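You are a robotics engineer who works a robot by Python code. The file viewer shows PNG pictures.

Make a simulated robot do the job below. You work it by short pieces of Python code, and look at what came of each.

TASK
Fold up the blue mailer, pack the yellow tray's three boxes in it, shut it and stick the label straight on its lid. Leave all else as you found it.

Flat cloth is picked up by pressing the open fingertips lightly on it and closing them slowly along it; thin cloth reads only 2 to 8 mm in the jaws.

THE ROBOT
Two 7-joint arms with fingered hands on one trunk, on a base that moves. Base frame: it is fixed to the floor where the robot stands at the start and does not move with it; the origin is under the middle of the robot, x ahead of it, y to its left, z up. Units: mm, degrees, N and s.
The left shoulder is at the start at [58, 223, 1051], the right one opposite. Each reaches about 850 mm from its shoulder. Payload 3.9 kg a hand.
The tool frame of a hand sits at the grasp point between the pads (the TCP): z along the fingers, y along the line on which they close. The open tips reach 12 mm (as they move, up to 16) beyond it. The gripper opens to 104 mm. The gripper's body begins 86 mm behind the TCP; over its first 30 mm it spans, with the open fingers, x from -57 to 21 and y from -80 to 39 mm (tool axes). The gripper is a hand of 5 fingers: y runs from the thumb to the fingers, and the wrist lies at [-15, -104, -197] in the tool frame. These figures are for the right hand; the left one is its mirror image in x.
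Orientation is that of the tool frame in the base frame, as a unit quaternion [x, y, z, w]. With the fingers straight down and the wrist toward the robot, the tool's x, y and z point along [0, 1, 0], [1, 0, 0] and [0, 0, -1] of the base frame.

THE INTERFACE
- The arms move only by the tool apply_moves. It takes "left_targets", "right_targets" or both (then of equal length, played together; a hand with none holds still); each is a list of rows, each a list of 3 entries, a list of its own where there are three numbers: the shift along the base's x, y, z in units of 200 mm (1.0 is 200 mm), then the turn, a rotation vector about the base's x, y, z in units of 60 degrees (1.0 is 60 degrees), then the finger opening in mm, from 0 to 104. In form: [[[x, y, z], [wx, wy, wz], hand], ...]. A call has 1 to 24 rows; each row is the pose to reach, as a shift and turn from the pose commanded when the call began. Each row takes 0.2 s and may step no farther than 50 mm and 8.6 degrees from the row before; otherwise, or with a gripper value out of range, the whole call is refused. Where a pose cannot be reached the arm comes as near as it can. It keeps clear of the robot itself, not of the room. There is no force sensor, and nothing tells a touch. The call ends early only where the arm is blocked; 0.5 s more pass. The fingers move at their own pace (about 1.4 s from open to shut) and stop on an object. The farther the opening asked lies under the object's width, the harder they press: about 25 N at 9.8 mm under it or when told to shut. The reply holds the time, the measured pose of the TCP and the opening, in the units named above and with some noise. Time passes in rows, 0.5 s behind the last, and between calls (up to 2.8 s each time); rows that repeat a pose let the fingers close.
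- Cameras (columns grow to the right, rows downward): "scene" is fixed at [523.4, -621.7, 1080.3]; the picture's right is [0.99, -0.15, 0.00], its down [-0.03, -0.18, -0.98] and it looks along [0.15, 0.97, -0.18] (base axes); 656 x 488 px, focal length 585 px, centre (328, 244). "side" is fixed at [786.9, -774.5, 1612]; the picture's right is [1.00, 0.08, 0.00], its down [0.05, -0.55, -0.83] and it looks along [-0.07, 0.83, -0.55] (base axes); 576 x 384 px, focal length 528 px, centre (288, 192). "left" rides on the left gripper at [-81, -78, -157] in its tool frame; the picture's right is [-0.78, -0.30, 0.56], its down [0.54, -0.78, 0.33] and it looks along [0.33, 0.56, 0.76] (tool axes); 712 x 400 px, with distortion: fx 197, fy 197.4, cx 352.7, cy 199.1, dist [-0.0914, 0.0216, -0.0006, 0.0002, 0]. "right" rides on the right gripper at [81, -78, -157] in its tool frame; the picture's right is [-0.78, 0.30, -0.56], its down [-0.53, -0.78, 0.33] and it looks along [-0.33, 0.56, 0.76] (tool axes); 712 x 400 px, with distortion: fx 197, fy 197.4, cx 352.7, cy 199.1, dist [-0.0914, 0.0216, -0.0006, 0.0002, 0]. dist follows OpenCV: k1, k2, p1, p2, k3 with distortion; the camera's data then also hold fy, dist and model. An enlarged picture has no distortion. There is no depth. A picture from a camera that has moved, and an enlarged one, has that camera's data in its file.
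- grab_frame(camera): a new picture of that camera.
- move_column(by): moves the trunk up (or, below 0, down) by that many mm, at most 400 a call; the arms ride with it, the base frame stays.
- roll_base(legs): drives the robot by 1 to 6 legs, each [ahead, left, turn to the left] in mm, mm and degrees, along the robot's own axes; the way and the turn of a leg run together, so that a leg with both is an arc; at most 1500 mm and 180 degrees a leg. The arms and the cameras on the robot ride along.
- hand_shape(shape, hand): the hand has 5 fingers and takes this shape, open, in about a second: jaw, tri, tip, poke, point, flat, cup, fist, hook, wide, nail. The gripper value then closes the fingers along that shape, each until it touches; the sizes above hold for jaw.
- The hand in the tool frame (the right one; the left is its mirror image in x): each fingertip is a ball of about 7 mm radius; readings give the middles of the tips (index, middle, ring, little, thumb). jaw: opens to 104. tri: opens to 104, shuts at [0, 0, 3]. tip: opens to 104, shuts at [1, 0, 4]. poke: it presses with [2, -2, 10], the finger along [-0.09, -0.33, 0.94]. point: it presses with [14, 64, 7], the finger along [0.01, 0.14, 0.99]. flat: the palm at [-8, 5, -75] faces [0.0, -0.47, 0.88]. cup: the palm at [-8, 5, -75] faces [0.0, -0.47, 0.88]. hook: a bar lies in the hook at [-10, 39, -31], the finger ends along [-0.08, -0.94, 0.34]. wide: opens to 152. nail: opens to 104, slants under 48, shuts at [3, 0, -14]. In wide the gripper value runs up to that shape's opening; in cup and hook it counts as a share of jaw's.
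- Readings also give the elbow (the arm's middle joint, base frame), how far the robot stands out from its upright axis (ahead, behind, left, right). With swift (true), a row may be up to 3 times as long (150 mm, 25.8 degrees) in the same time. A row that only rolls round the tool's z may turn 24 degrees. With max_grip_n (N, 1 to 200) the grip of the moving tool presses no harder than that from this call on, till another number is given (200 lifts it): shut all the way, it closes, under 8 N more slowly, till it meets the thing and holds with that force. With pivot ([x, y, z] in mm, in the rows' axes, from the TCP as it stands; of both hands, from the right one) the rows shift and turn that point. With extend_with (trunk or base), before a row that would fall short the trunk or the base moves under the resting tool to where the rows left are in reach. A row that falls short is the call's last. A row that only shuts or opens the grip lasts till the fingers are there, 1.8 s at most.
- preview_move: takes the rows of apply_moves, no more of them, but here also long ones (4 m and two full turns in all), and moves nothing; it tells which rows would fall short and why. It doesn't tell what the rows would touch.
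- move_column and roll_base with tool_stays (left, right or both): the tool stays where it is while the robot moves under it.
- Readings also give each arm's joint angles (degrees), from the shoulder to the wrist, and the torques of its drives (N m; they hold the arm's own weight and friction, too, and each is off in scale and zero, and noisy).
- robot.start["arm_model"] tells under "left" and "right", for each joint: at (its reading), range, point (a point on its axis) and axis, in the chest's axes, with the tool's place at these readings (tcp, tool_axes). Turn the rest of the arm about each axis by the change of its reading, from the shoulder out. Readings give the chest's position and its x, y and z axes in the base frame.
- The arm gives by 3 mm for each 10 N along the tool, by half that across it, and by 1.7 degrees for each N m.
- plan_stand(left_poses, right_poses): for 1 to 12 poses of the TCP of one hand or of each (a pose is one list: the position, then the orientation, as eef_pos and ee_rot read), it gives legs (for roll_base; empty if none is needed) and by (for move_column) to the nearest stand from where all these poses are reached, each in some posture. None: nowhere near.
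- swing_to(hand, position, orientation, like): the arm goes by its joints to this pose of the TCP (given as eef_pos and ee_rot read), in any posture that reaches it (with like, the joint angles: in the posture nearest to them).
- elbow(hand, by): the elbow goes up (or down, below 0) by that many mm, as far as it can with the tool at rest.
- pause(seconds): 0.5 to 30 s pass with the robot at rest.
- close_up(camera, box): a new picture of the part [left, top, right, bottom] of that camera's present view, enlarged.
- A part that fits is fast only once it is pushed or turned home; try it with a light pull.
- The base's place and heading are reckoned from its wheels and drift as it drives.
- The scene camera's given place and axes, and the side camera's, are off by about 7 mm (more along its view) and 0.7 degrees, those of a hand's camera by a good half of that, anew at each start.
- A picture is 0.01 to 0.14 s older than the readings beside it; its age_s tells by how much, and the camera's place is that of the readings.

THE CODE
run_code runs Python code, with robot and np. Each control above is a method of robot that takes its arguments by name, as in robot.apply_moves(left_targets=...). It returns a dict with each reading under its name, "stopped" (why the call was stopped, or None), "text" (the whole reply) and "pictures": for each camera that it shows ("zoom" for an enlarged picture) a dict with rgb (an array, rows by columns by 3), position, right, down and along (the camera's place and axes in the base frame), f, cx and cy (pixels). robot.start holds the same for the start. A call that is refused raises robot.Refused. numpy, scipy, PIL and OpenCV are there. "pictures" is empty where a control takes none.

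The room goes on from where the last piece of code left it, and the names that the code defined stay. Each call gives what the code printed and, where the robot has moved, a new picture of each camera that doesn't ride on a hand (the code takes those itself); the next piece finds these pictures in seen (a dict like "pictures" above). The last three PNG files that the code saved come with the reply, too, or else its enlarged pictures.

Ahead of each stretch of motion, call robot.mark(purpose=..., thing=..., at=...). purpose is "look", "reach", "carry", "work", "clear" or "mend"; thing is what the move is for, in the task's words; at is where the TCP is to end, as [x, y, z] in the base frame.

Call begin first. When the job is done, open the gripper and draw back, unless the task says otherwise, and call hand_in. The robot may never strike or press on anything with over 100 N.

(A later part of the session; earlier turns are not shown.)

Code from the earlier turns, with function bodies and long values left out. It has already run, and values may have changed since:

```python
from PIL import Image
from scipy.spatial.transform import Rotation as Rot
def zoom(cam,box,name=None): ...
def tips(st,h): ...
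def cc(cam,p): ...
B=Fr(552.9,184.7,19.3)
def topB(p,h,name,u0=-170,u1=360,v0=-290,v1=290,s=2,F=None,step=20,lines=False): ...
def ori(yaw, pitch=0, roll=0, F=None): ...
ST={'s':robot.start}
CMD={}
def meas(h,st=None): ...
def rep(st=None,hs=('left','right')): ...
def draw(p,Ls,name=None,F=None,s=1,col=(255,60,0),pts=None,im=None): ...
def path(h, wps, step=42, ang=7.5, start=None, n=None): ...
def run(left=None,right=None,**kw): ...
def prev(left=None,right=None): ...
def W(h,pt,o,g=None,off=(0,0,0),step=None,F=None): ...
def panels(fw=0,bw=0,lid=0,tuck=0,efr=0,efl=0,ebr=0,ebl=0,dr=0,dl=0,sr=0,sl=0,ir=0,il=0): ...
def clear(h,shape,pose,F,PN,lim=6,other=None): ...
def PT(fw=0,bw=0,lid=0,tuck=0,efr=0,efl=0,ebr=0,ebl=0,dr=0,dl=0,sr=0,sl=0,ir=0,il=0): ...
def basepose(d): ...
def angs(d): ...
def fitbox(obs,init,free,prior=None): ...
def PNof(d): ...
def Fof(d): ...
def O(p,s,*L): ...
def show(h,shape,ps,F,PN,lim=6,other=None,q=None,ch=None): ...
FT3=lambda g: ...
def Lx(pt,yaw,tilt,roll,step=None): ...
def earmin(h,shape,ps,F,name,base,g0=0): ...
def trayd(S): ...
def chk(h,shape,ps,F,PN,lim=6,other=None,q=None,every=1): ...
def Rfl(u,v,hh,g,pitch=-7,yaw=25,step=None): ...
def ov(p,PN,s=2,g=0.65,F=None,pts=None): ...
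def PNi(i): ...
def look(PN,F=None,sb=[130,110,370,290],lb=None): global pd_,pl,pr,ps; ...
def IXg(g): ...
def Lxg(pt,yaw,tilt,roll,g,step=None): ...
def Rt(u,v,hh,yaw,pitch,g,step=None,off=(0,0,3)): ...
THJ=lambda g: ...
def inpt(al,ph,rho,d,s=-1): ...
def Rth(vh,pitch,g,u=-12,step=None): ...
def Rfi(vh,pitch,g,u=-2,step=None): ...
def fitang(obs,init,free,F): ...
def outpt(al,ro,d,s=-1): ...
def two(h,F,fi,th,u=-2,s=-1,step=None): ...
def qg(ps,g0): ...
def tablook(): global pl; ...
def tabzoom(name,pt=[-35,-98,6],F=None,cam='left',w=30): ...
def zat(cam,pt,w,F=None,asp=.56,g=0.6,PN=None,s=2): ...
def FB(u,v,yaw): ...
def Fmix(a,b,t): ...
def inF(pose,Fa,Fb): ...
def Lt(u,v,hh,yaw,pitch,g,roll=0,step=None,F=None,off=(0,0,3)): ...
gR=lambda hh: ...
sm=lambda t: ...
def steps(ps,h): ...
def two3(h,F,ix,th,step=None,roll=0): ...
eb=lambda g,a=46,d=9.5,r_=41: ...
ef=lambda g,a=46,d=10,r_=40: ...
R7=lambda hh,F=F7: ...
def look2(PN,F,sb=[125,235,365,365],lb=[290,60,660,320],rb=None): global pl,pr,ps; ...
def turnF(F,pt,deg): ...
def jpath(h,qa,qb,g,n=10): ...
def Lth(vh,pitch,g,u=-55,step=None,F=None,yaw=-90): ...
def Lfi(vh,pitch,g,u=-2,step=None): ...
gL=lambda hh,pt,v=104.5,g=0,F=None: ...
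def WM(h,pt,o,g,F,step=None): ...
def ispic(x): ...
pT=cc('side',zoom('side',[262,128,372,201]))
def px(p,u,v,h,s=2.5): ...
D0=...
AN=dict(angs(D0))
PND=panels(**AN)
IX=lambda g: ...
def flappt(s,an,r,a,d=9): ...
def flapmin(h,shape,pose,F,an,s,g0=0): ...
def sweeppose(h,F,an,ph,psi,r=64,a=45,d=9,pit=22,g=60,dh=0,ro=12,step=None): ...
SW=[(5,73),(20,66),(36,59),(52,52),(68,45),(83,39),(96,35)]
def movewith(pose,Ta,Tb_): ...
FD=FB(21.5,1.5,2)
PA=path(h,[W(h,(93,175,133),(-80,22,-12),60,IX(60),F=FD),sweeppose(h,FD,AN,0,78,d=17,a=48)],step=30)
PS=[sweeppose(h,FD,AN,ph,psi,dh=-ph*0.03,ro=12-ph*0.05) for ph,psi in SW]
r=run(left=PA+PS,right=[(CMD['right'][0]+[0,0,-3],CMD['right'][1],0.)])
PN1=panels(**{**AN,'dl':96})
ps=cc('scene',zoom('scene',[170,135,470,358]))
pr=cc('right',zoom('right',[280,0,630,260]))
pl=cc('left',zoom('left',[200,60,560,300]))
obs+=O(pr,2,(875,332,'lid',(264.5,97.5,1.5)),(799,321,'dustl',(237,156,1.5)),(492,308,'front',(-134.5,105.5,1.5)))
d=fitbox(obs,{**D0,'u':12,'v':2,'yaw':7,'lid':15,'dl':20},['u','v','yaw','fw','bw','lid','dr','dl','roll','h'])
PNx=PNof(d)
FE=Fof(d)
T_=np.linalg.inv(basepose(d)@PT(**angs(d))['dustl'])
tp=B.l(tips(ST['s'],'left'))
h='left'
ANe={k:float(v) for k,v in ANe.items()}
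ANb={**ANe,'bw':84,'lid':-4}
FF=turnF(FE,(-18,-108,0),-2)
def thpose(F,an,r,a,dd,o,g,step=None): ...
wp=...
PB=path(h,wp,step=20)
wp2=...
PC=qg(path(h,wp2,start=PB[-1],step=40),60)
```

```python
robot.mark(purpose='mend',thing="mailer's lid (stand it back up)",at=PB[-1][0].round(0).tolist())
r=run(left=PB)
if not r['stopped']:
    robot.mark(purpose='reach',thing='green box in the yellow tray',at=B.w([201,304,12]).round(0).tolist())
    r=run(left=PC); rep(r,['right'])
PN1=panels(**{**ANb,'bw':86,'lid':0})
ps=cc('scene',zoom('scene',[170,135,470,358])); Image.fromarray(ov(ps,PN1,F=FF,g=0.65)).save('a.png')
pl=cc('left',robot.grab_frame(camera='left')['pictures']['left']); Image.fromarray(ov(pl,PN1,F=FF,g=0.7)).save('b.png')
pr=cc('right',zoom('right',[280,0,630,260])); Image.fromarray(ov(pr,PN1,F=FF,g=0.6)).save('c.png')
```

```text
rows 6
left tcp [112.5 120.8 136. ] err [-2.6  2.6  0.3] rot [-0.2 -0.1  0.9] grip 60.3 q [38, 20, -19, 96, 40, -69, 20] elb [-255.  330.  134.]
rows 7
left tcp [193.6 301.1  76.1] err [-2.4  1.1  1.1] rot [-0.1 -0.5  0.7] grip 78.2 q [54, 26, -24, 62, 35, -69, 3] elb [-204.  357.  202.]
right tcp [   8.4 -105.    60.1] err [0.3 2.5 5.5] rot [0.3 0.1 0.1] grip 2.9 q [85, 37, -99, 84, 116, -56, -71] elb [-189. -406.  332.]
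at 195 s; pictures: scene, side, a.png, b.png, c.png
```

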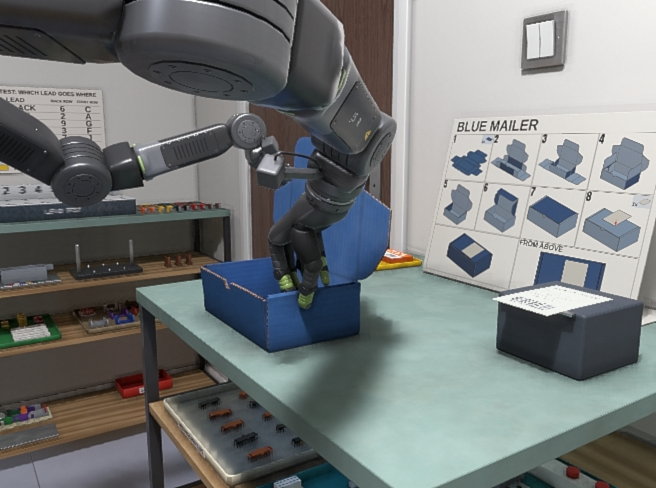

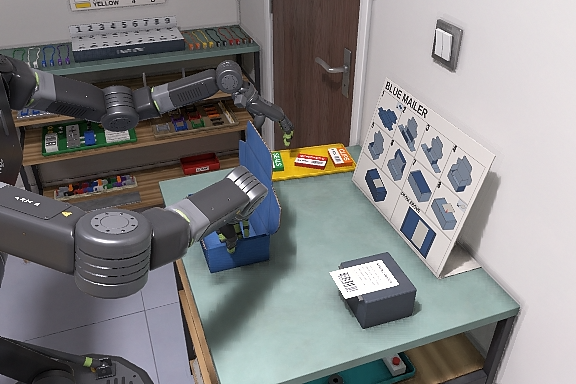

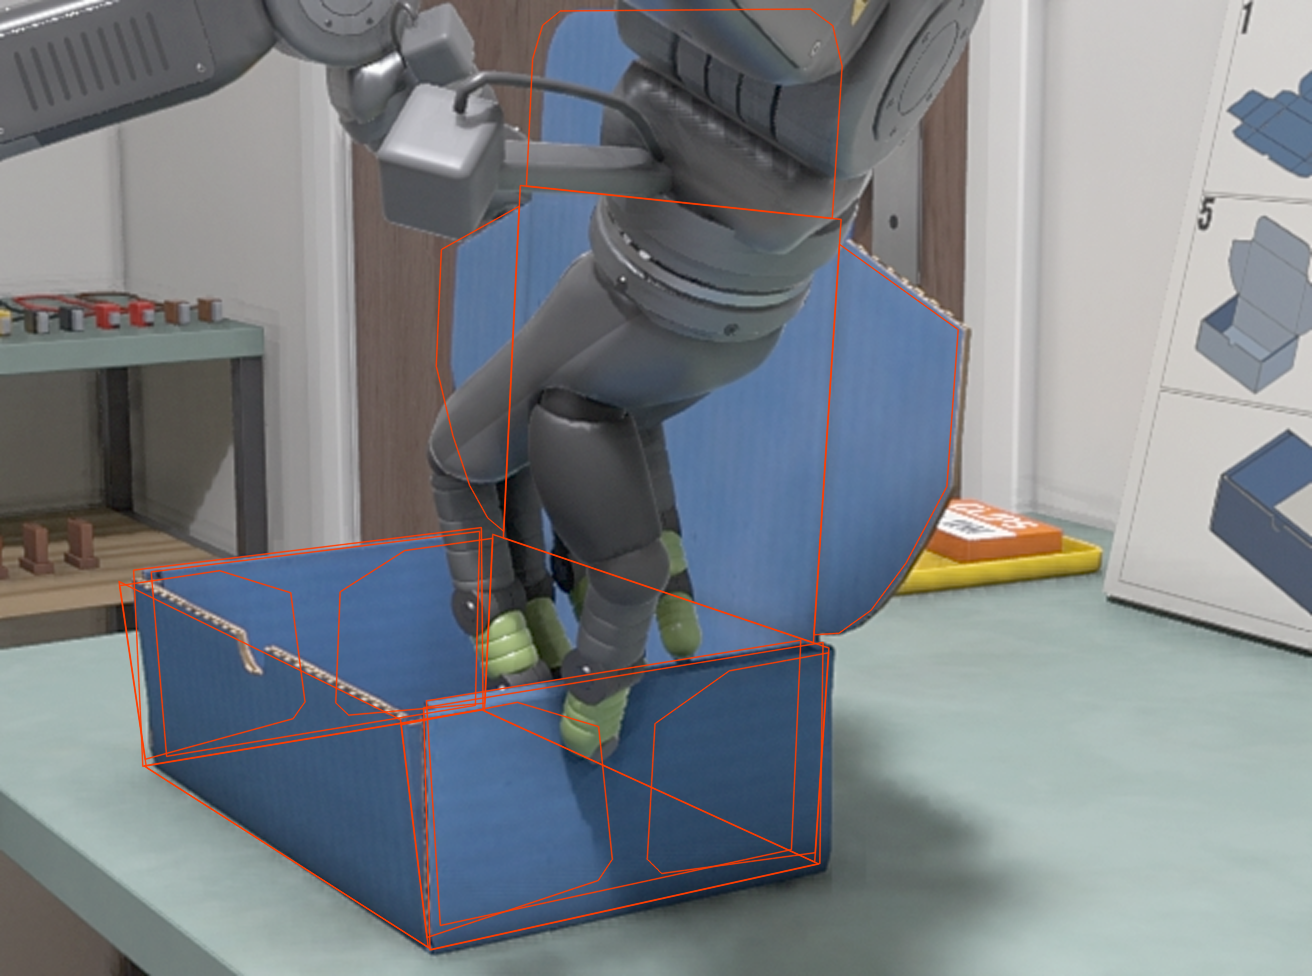

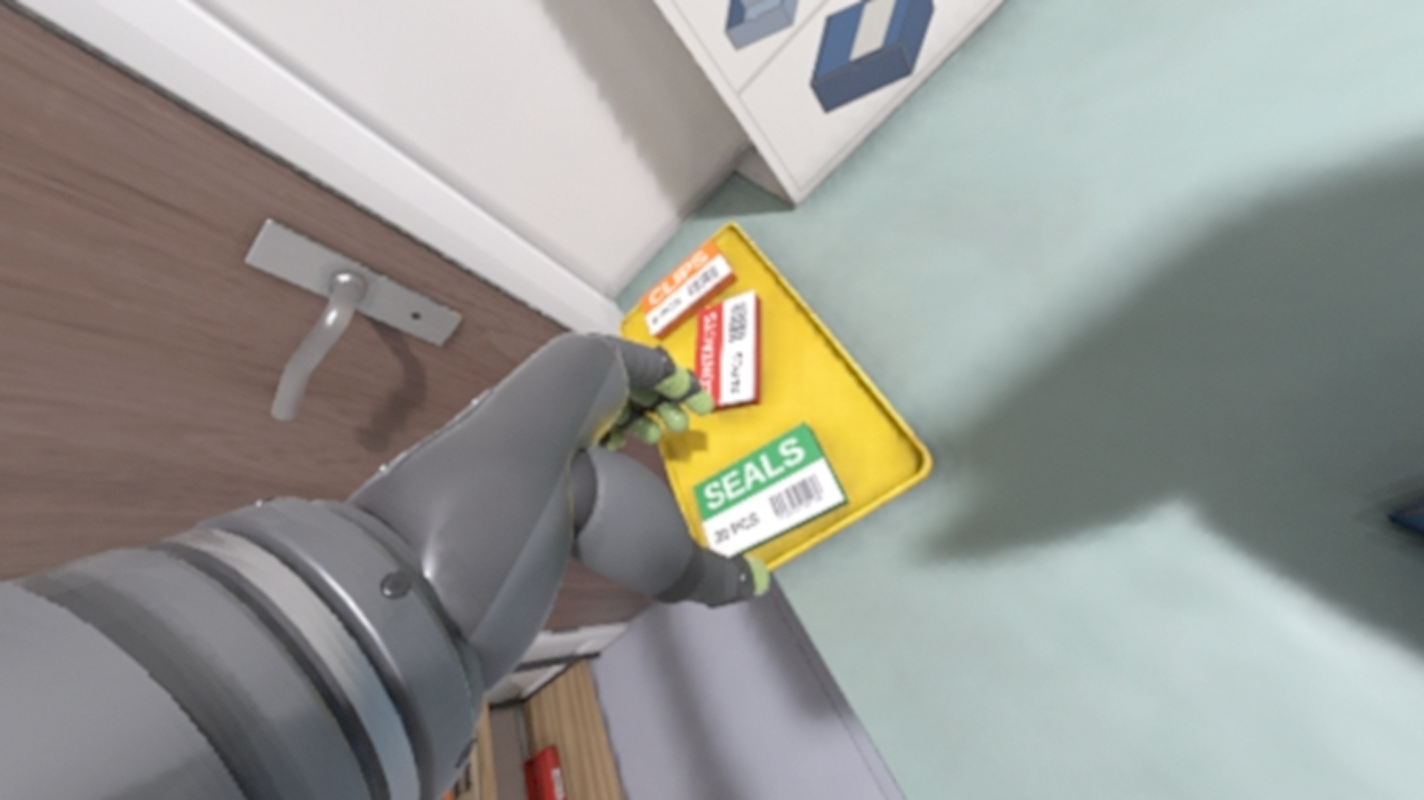

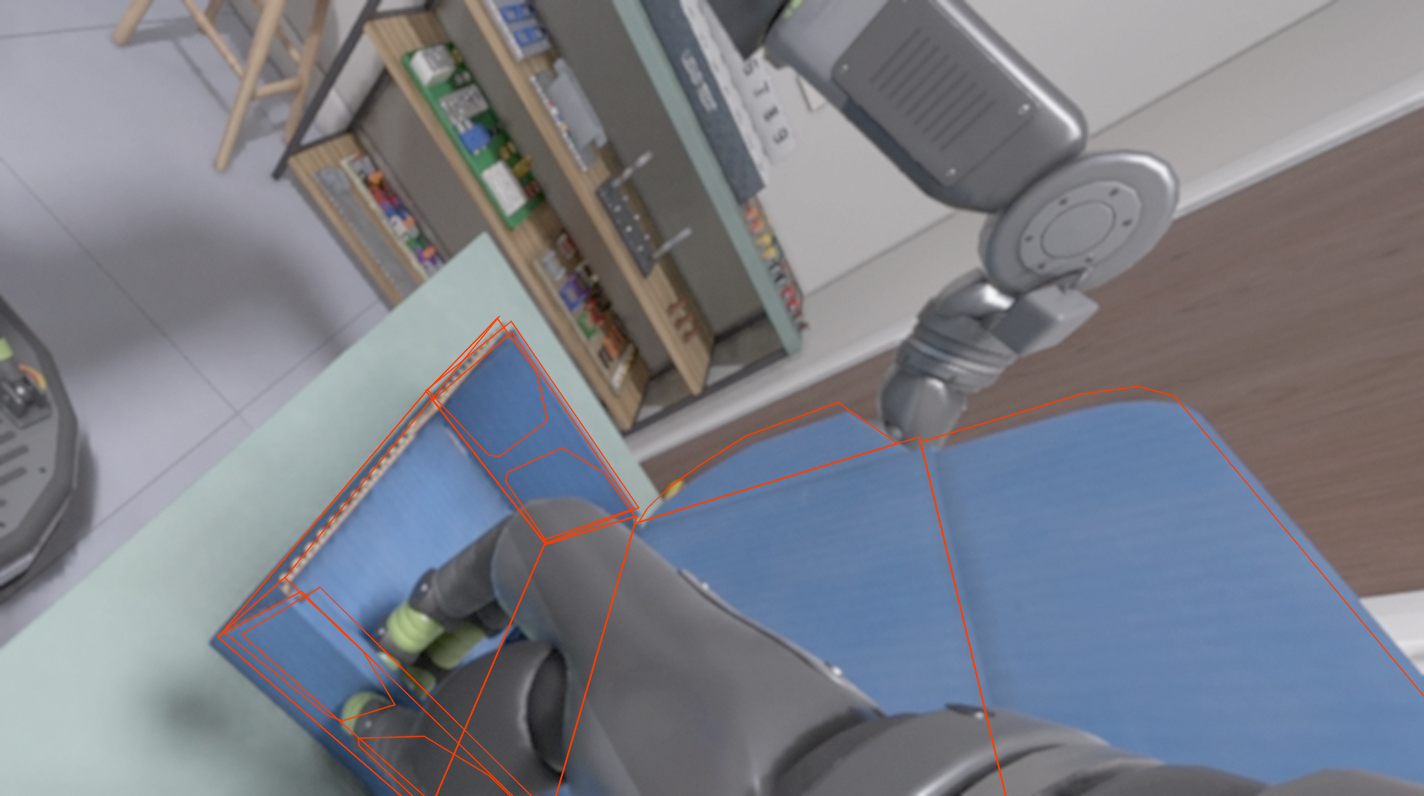

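```python
pG=cc('left',zoom('left',[290,100,490,310])); print(pG['rgb'].shape)
tb=topB(pG,17.6,'a.png',u0=140,u1=450,v0=195,v1=385,s=4)
def rectB(c,yaw,h=17.6,a=25.7,b=43.6):
    R_=Rot.from_euler('z',yaw,degrees=True).as_matrix(); return np.array([np.r_[c,h]+R_@[x,y,0] for x,y in[(-a,-b),(a,-b),(a,b),(-a,b),(-a,-b)]])
SB={'green':((200.8,304.3),-6),'red':((308.6,278.1),60.3),'orange':((397.7,281.2),-3.7)}
Image.fromarray(draw(pG,[rectB(*v) for v in SB.values()],s=3,col=(0,0,255))).save('b.png')
```

```text
(398, 712, 3)
at 195 s; pictures: a.png
```

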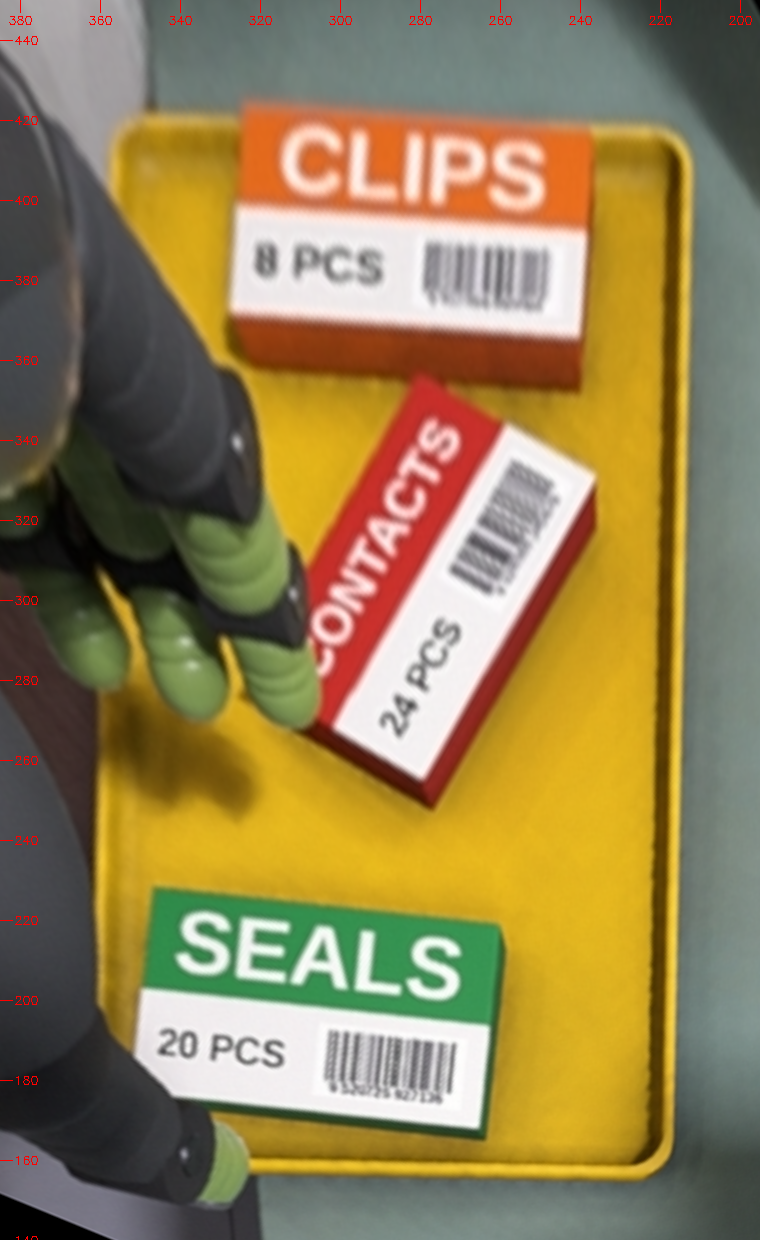

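```python
SB={'green':((199.3,305),-6),'red':((307,279),60.3),'orange':((396.3,281.7),-4)}
FG=FB(*SB['green'][0],-6)
o=(0,0,0)
PL_=[W('left',p_,o,g,F=FG) for p_,g in[((2.5,-8,56),64),((2.5,-8,38),60),((2.5,-8,26),60),((3.5,-8,21),60),((8,-8,19.5),60),((11,-8,15),60)]]
FH=FB(17,5,5)
pm,Rm_=meas('right'); PR_=[(pm+[0,0,-1],CMD['right'][1],20.),(pm,CMD['right'][1],36.),(pm+[0,0,3],CMD['right'][1],48.)]
PR_+=[(pm+FH.R@np.array(x),CMD['right'][1],48.) for x in[(0,0,18),(0,0,38),(0,-2,52)]]
chk('right','jaw',PR_,FH,PND,6); print(steps(PL_,'left'),steps(PR_,'right'))
robot.mark(purpose='reach',thing='green box in the yellow tray',at=PL_[-1][0].round(0).tolist())
r=run(left=PL_,right=PR_); print(FG.l(tips(r,'left')).round(1).tolist())
pl=cc('left',zoom('left',[260,130,460,330])); Image.fromarray(ov(pl,{},F=FH,g=0.9)).save('b.png')
ps=cc('scene',zoom('scene',[170,135,470,358])); Image.fromarray(ov(ps,PND,F=FH,g=0.65)).save('a.png')
```

```text
0  tcp [ -18. -109.   59.] idx [-27. -92.  53.] thb [ -15. -127.   58.] q [ 67.  35. -71.  84.  97. -71. -66.] 0.0 el [-202. -397.  259.] ['index-efr:4', 'index-inr:0', 'middle-inr:3']
1  tcp [ -18. -109.   60.] idx [-28. -85.  54.] thb [ -14. -134.   60.] q [ 67.  35. -71.  84.  97. -71. -66.] 0.0 el [-202. -397.  260.] []
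2  tcp [ -18. -109.   63.] idx [-29. -79.  57.] thb [ -13. -140.   63.] q [ 67.  35. -71.  84.  97. -71. -65.] 0.0 el [-201. -398.  261.] []
3  tcp [ -18. -109.   78.] idx [-29. -79.  72.] thb [ -13. -140.   78.] q [ 69.  35. -71.  85.  98. -72. -64.] 0.0 el [-199. -400.  270.] []
4  tcp [ -18. -109.   98.] idx [-29. -79.  92.] thb [ -13. -140.   98.] q [ 72.  36. -72.  86. 100. -73. -63.] 0.0 el [-196. -402.  282.] []
5  tcp [ -18. -111.  112.] idx [-29. -81. 106.] thb [ -13. -142.  112.] q [ 74.  36. -72.  87. 101. -73. -62.] 0.0 el [-195. -405.  291.] []
(np.float64(19.89611884770225), np.float64(1.4208174029041943e-14)) (np.float64(20.0), np.float64(0.0))
rows 6
left tcp [209.5 297.1  21.5] err [0.1 1.2 6.5] rot [-0.1 -0.2  0.5] grip 58.5 q [54, 22, -25, 51, 34, -60, -1] elb [-197.  335.  199.]
right tcp [  10.6 -106.2  110.7] err [ 2.1  0.8 -1.4] rot [-0.   0.2 -0.2] grip 46.3 q [90, 38, -98, 87, 117, -60, -67] elb [-191. -409.  358.]
[[47.7, -12.7, 17.7], [47.6, 4.7, 17.6], [48.4, 20.5, 21.8], [48.8, 35.6, 32.3], [-27.3, -7.7, 18.4]]
at 197 s; pictures: scene, side, b.png, a.png
```

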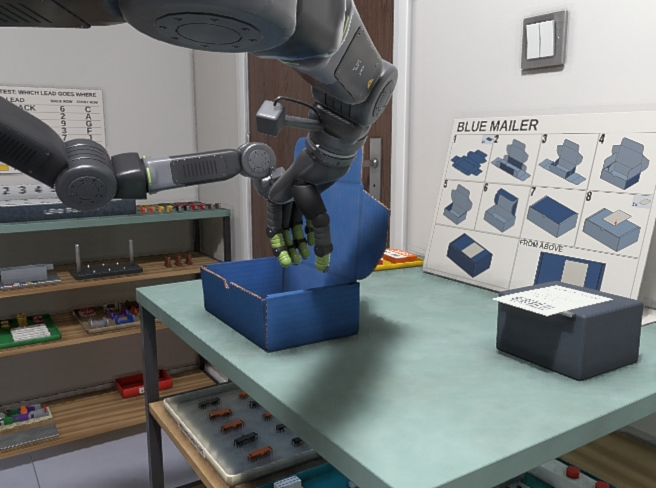

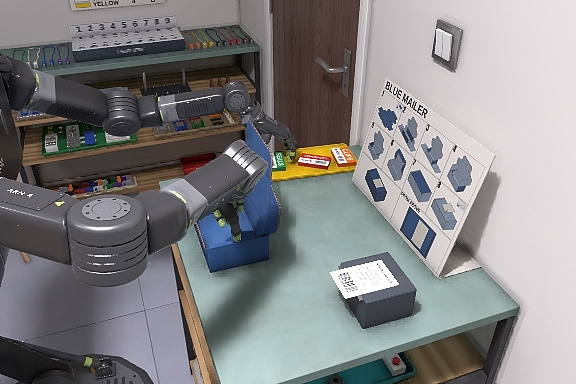

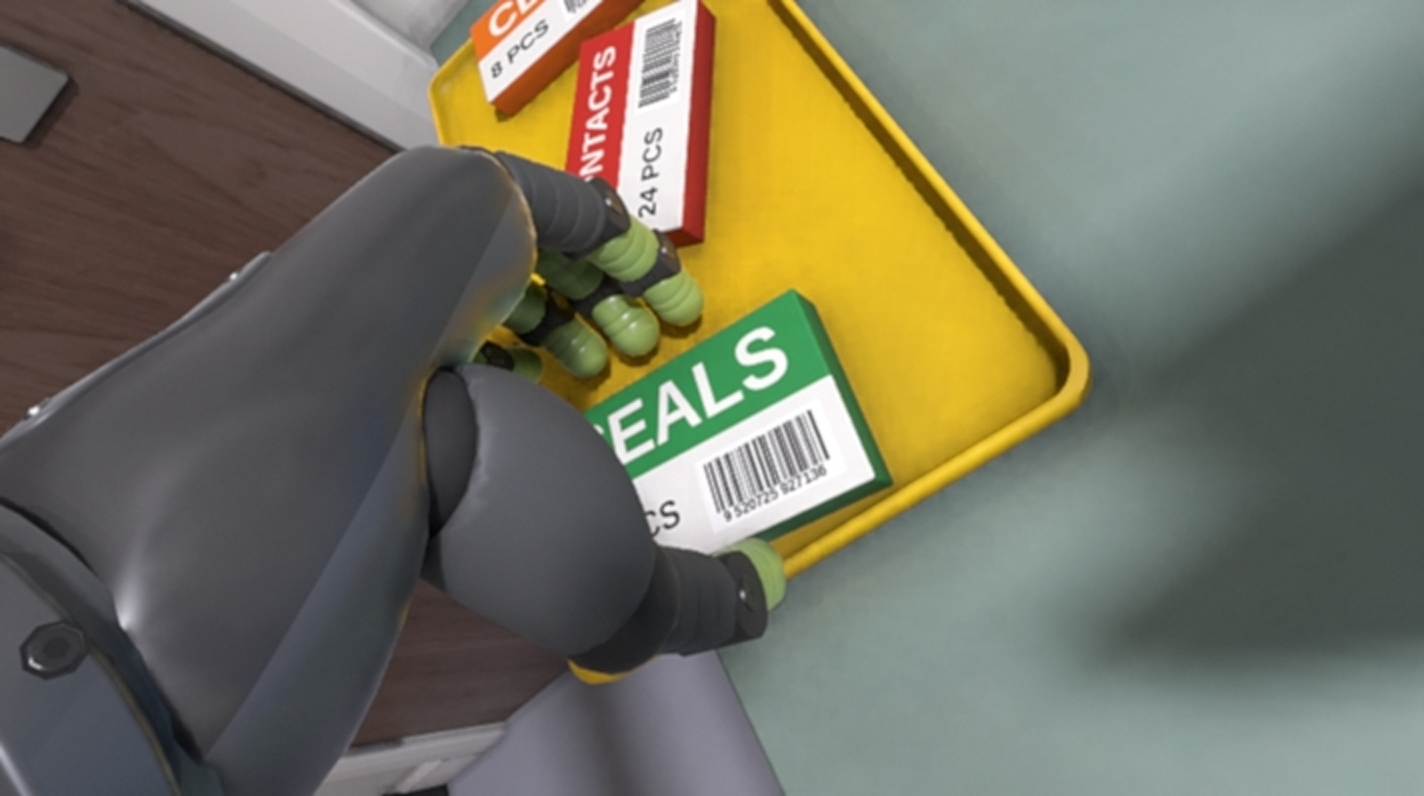

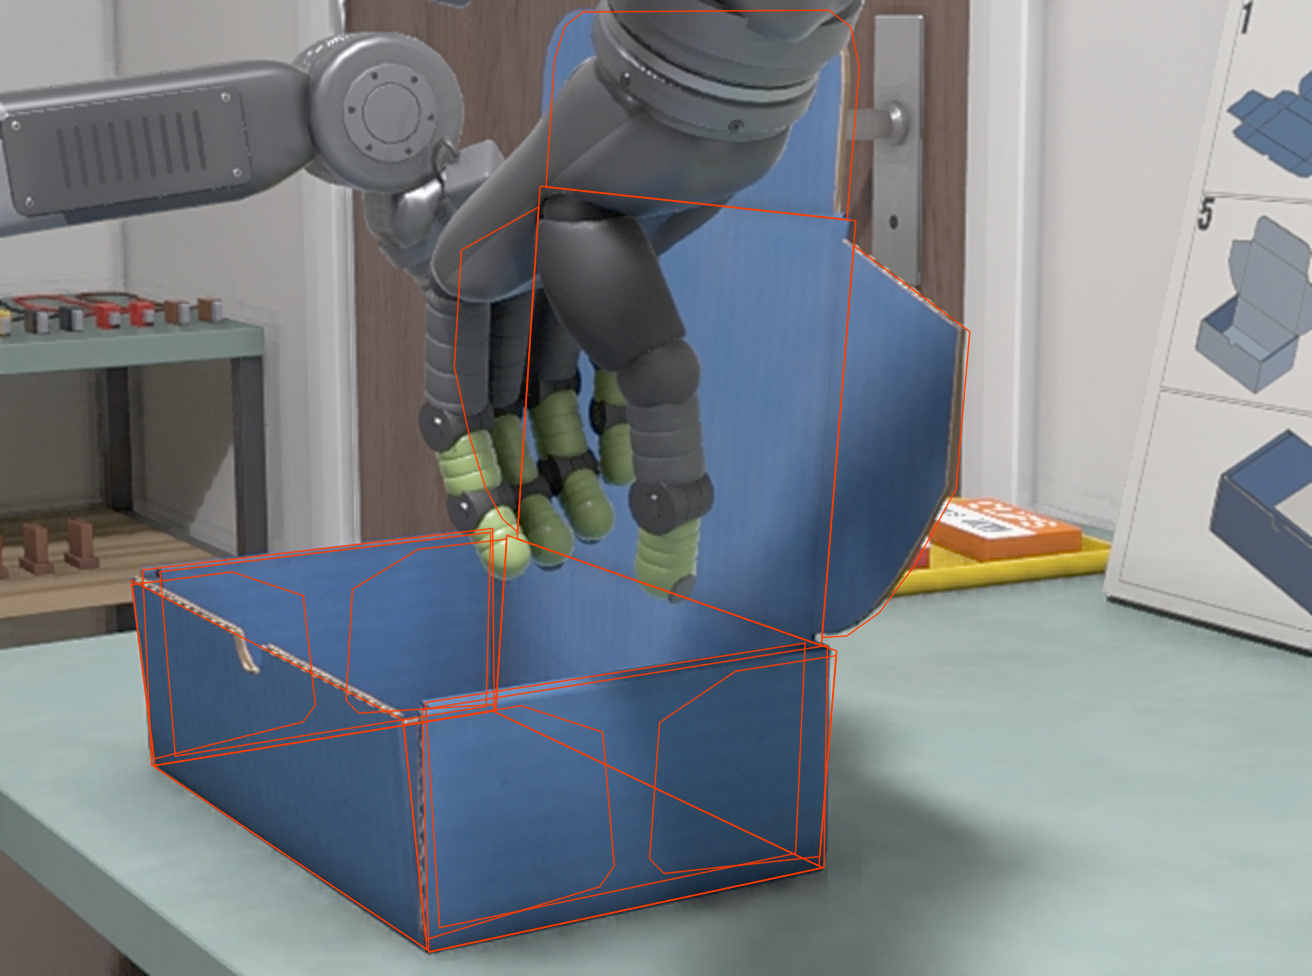

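```python
pG2=cc('left',zoom('left',[255,85,505,330]))
tb=topB(pG2,17.6,'a.png',u0=140,u1=450,v0=195,v1=385,s=4)
pT2=cc('side',zoom('side',[262,128,372,201])); Image.fromarray(np.vstack([ov(pT,{},F=B,g=0.9,s=2.5)[150:750],ov(pT2,{},F=B,g=0.9,s=2.5)[150:750]])).save('b.png')
pz=cc('left',zoom('left',[335,235,435,300])); Image.fromarray(ov(pz,{},F=B,g=0.8)).save('c.png')
print(B.l(tips(ST['s'],'left')).round(1).tolist())
```

```text
[[245.4, 287.4, 17.7], [247.2, 304.7, 17.6], [249.6, 320.3, 21.8], [251.6, 335.3, 32.3], [171.4, 300.2, 18.4]]
at 197 s; pictures: a.png, b.png, c.png
```

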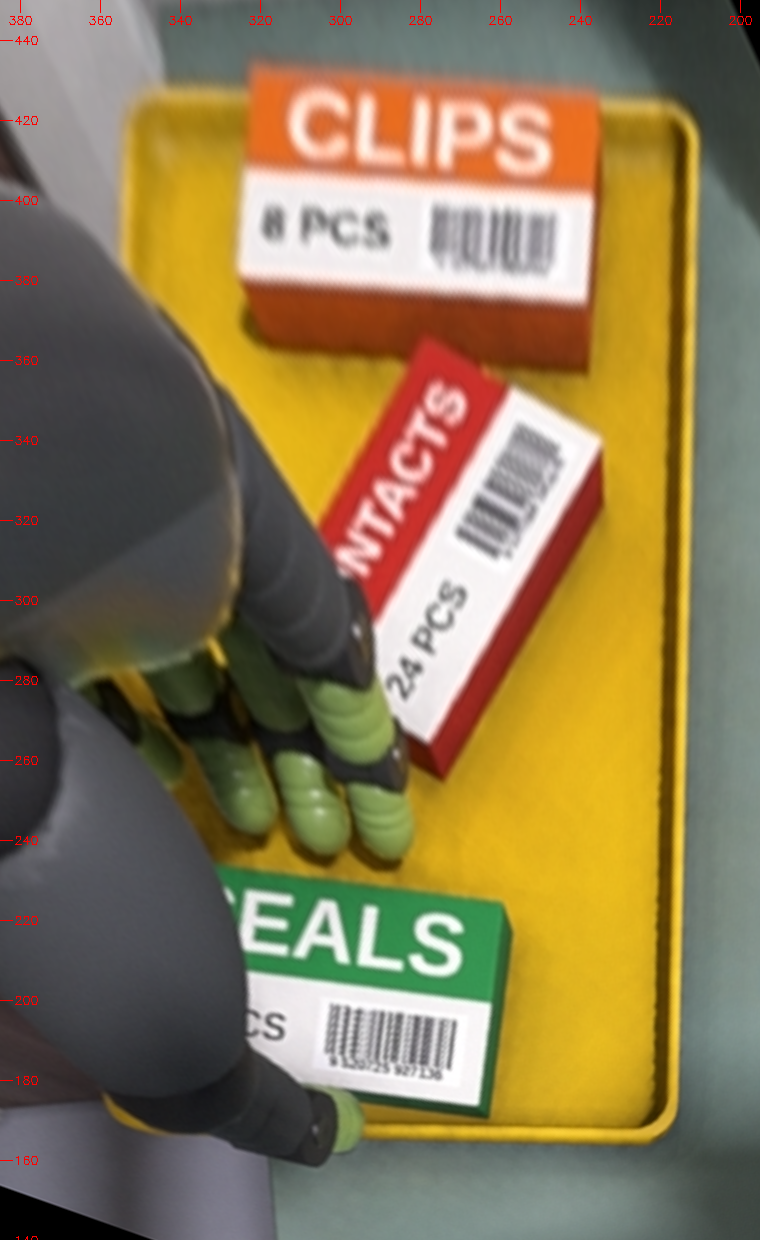

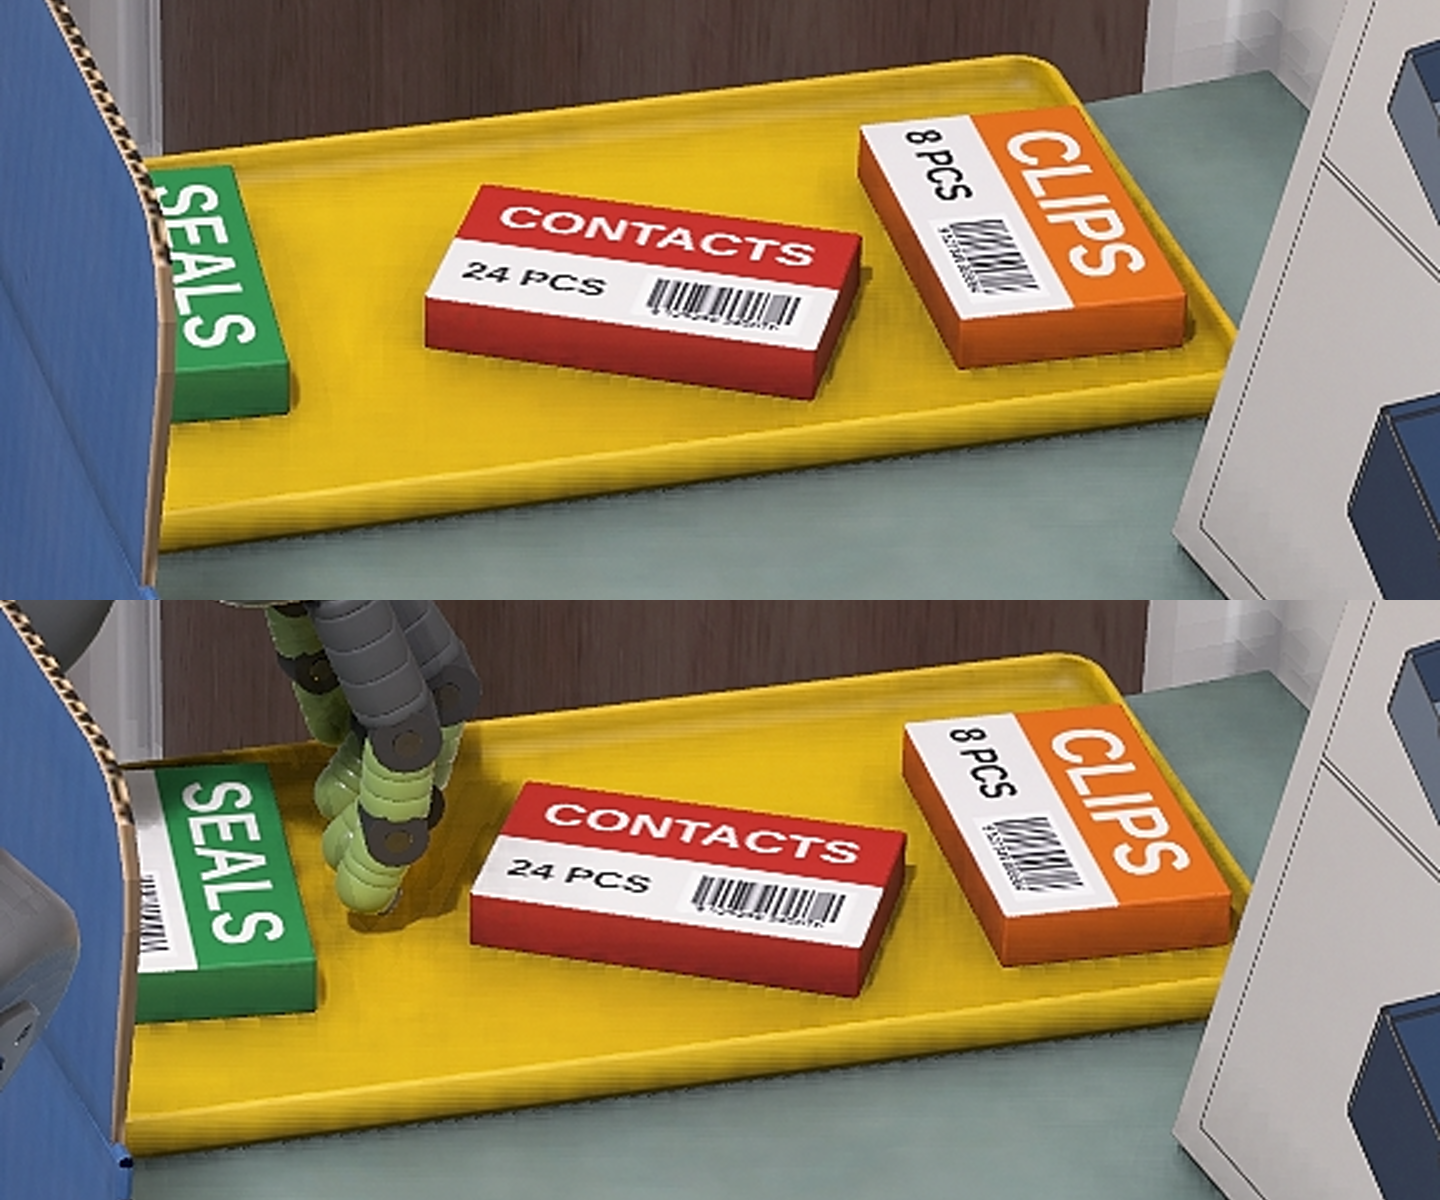

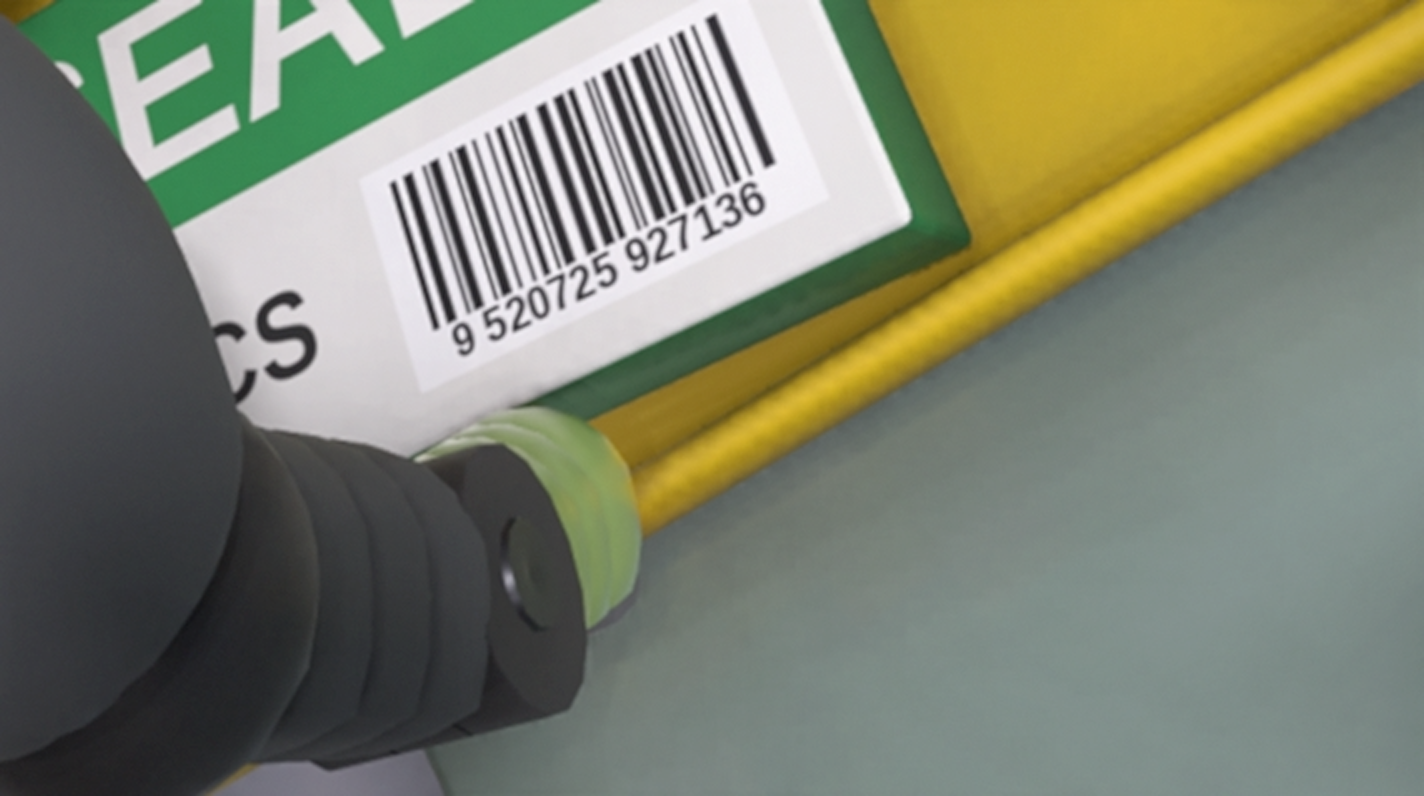

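```python
PL_=[W('left',p_,o,g,F=FG) for p_,g in[((11,-8,24.5),60),((11,-8,25),60),((16,-8,24.5),56),((21,-8,24),56)]]
robot.mark(purpose='mend',thing='green box (ease it off the rim)',at=PL_[-1][0].round(0).tolist())
r=run(left=PL_); print(B.l(tips(r,'left')).round(1).tolist())
pG2=cc('left',zoom('left',[255,85,505,330]))
tb=topB(pG2,17.6,'a.png',u0=140,u1=450,v0=195,v1=385,s=4)
```

```text
rows 4
left tcp [218.2 297.2  23.9] err [-1.2  2.3 -0.1] rot [-0.1 -0.3  0.5] grip 55.4 q [56, 21, -25, 48, 34, -59, -2] elb [-191.  335.  206.]
[[252.3, 287.8, 20.5], [254.3, 304.4, 20.1], [256.9, 320.1, 24.7], [255.7, 334.5, 34.1], [182.3, 300.0, 21.2]]
at 199 s; pictures: scene, side, a.png
```

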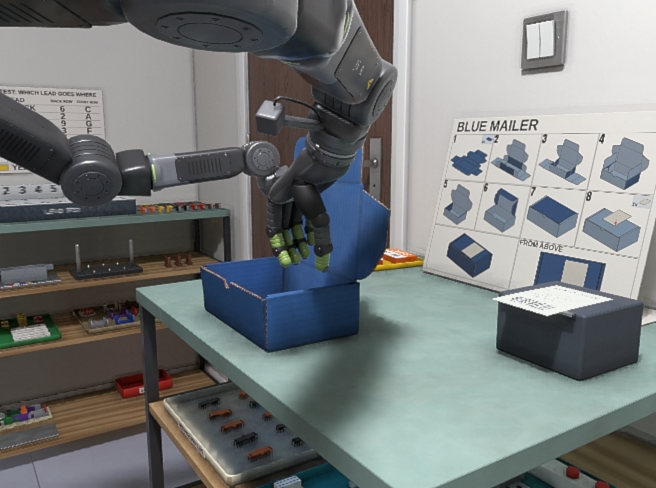

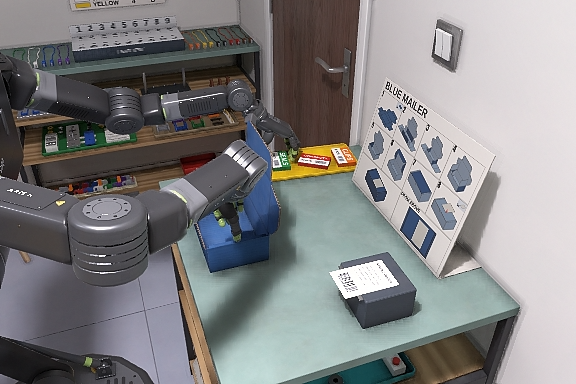

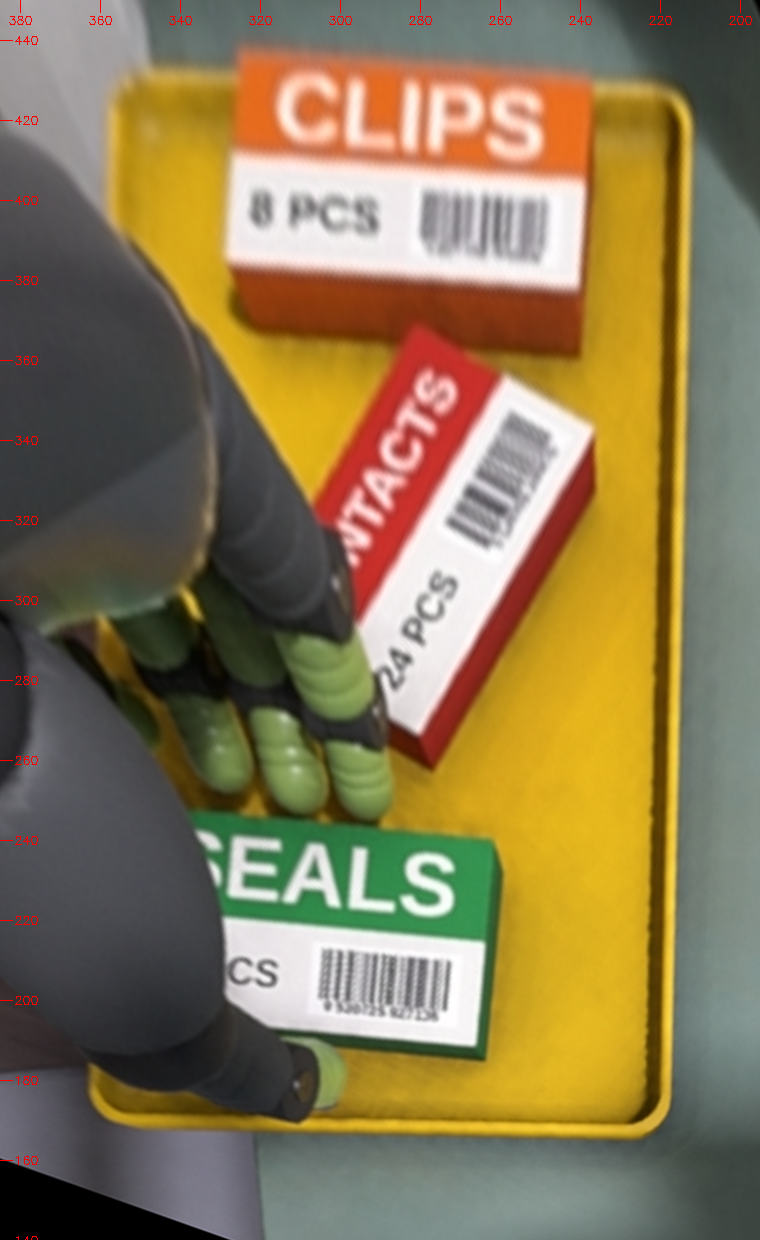

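```python
PL_=[W('left',p_,o,g,F=FG) for p_,g in[((19.5,-9,21),60),((19.5,-9,15),60),((19.5,-9,15),0)]]
robot.mark(purpose='reach',thing='green box in the yellow tray',at=PL_[-1][0].round(0).tolist())
r=run(left=PL_,max_grip_n=8); print(B.l(tips(r,'left')).round(1).tolist())
pl=cc('left',zoom('left',[260,130,460,330])); Image.fromarray(ov(pl,{},F=FH,g=0.9)).save('a.png')
# plan R waiting pose and L transfer
FH=FB(16.5,5,5.3); AN0={**AN,'bw':86,'fw':85.5,'lid':0}; PN0=panels(**AN0)
def flappose(h,F,an,ph,be,ro=58,r=94,a=42,g=44,back=0,step=None,dv=0,dh=0,pit=0):
    s=1 if h=='left' else -1
    return W(h,flappt(s,{**an,('dl' if s>0 else 'dr'):ph},r,a,0)+[0,-s*dv,dh],(s*be,pit,-s*ro),g,(0,0,3+back),F=F,step=step)
Rw=flappose('right',FH,AN0,0,12,back=62)
wpR=[W('right',(-8,-165,150),(70,-4,18),48,F=FH),(Rw[0]+FH.R@[-25,-10,0],ori(15,0,48,F=FH),48),Rw]
PRw=qg(path('right',wpR),48); chk('right','jaw',PRw,FH,PN0,12,every=2); prev(right=PRw)
```

```text
rows 3
left tcp [214.4 294.2  16.1] err [-3.4  0.2  1.1] rot [ 0.  -0.3  0.7] grip 48.9 q [55, 21, -25, 47, 34, -58, -2] elb [-193.  328.  203.]
[[243.6, 285.6, 11.9], [244.8, 302.3, 12.2], [245.4, 317.9, 16.3], [253.5, 331.9, 26.3], [179.3, 297.4, 12.6]]
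0  tcp [ -17. -123.  120.] idx [-25. -92. 115.] thb [ -15. -155.  119.] q [ 75.  37. -72.  84. 103. -75. -58.] 0.0 el [-194. -409.  296.] []
2  tcp [ -14. -146.  135.] idx [ -17. -114.  131.] thb [ -18. -178.  134.] q [ 76.  37. -72.  79. 108. -79. -49.] 0.0 el [-194. -411.  305.] []
4  tcp [  -9. -164.  149.] idx [  -6. -132.  145.] thb [ -19. -194.  149.] q [ 78.  37. -72.  72. 111. -82. -40.] 0.0 el [-191. -410.  311.] []
6  tcp [  -1. -176.  162.] idx [   9. -145.  161.] thb [ -17. -203.  161.] q [ 74.  39. -65.  71. 111. -81. -30.] 0.0 el [-202. -421.  298.] []
8  tcp [  10. -187.  176.] idx [  26. -159.  177.] thb [ -12. -210.  174.] q [ 69.  41. -56.  71. 110. -79. -20.] 0.0 el [-215. -430.  283.] []
10  tcp [  23. -196.  188.] idx [  45. -173.  190.] thb [  -4. -213.  186.] q [ 64.  42. -48.  72. 107. -76.  -9.] 0.0 el [-228. -437.  265.] []
12  tcp [  35. -202.  196.] idx [  62. -184.  198.] thb [   5. -213.  194.] q [ 58.  43. -39.  76. 103. -71.   4.] 0.0 el [-243. -441.  245.] []
14  tcp [  48. -203.  197.] idx [  78. -192.  200.] thb [  16. -206.  196.] q [ 50.  43. -32.  82.  96. -64.  19.] 0.0 el [-262. -444.  221.] []
16  tcp [  60. -198.  197.] idx [  92. -194.  200.] thb [  29. -193.  196.] q [ 43.  44. -28.  91.  85. -53.  36.] 0.0 el [-284. -447.  201.] []
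17  tcp [  67. -193.  197.] idx [  97. -193.  200.] thb [  38. -186.  196.] q [ 42.  45. -30.  95.  77. -47.  48.] 0.0 el [-292. -453.  200.] []
rows 18 every row is in reach
right fingertips at the last pose, as now bent (base frame): [[737.0, 60.0, 1019.0], [739.0, 51.0, 1005.0], [743.0, 40.0, 992.0], [748.0, 23.0, 987.0], [677.0, 42.0, 1015.0]]
at 201 s; pictures: scene, side, a.png
```

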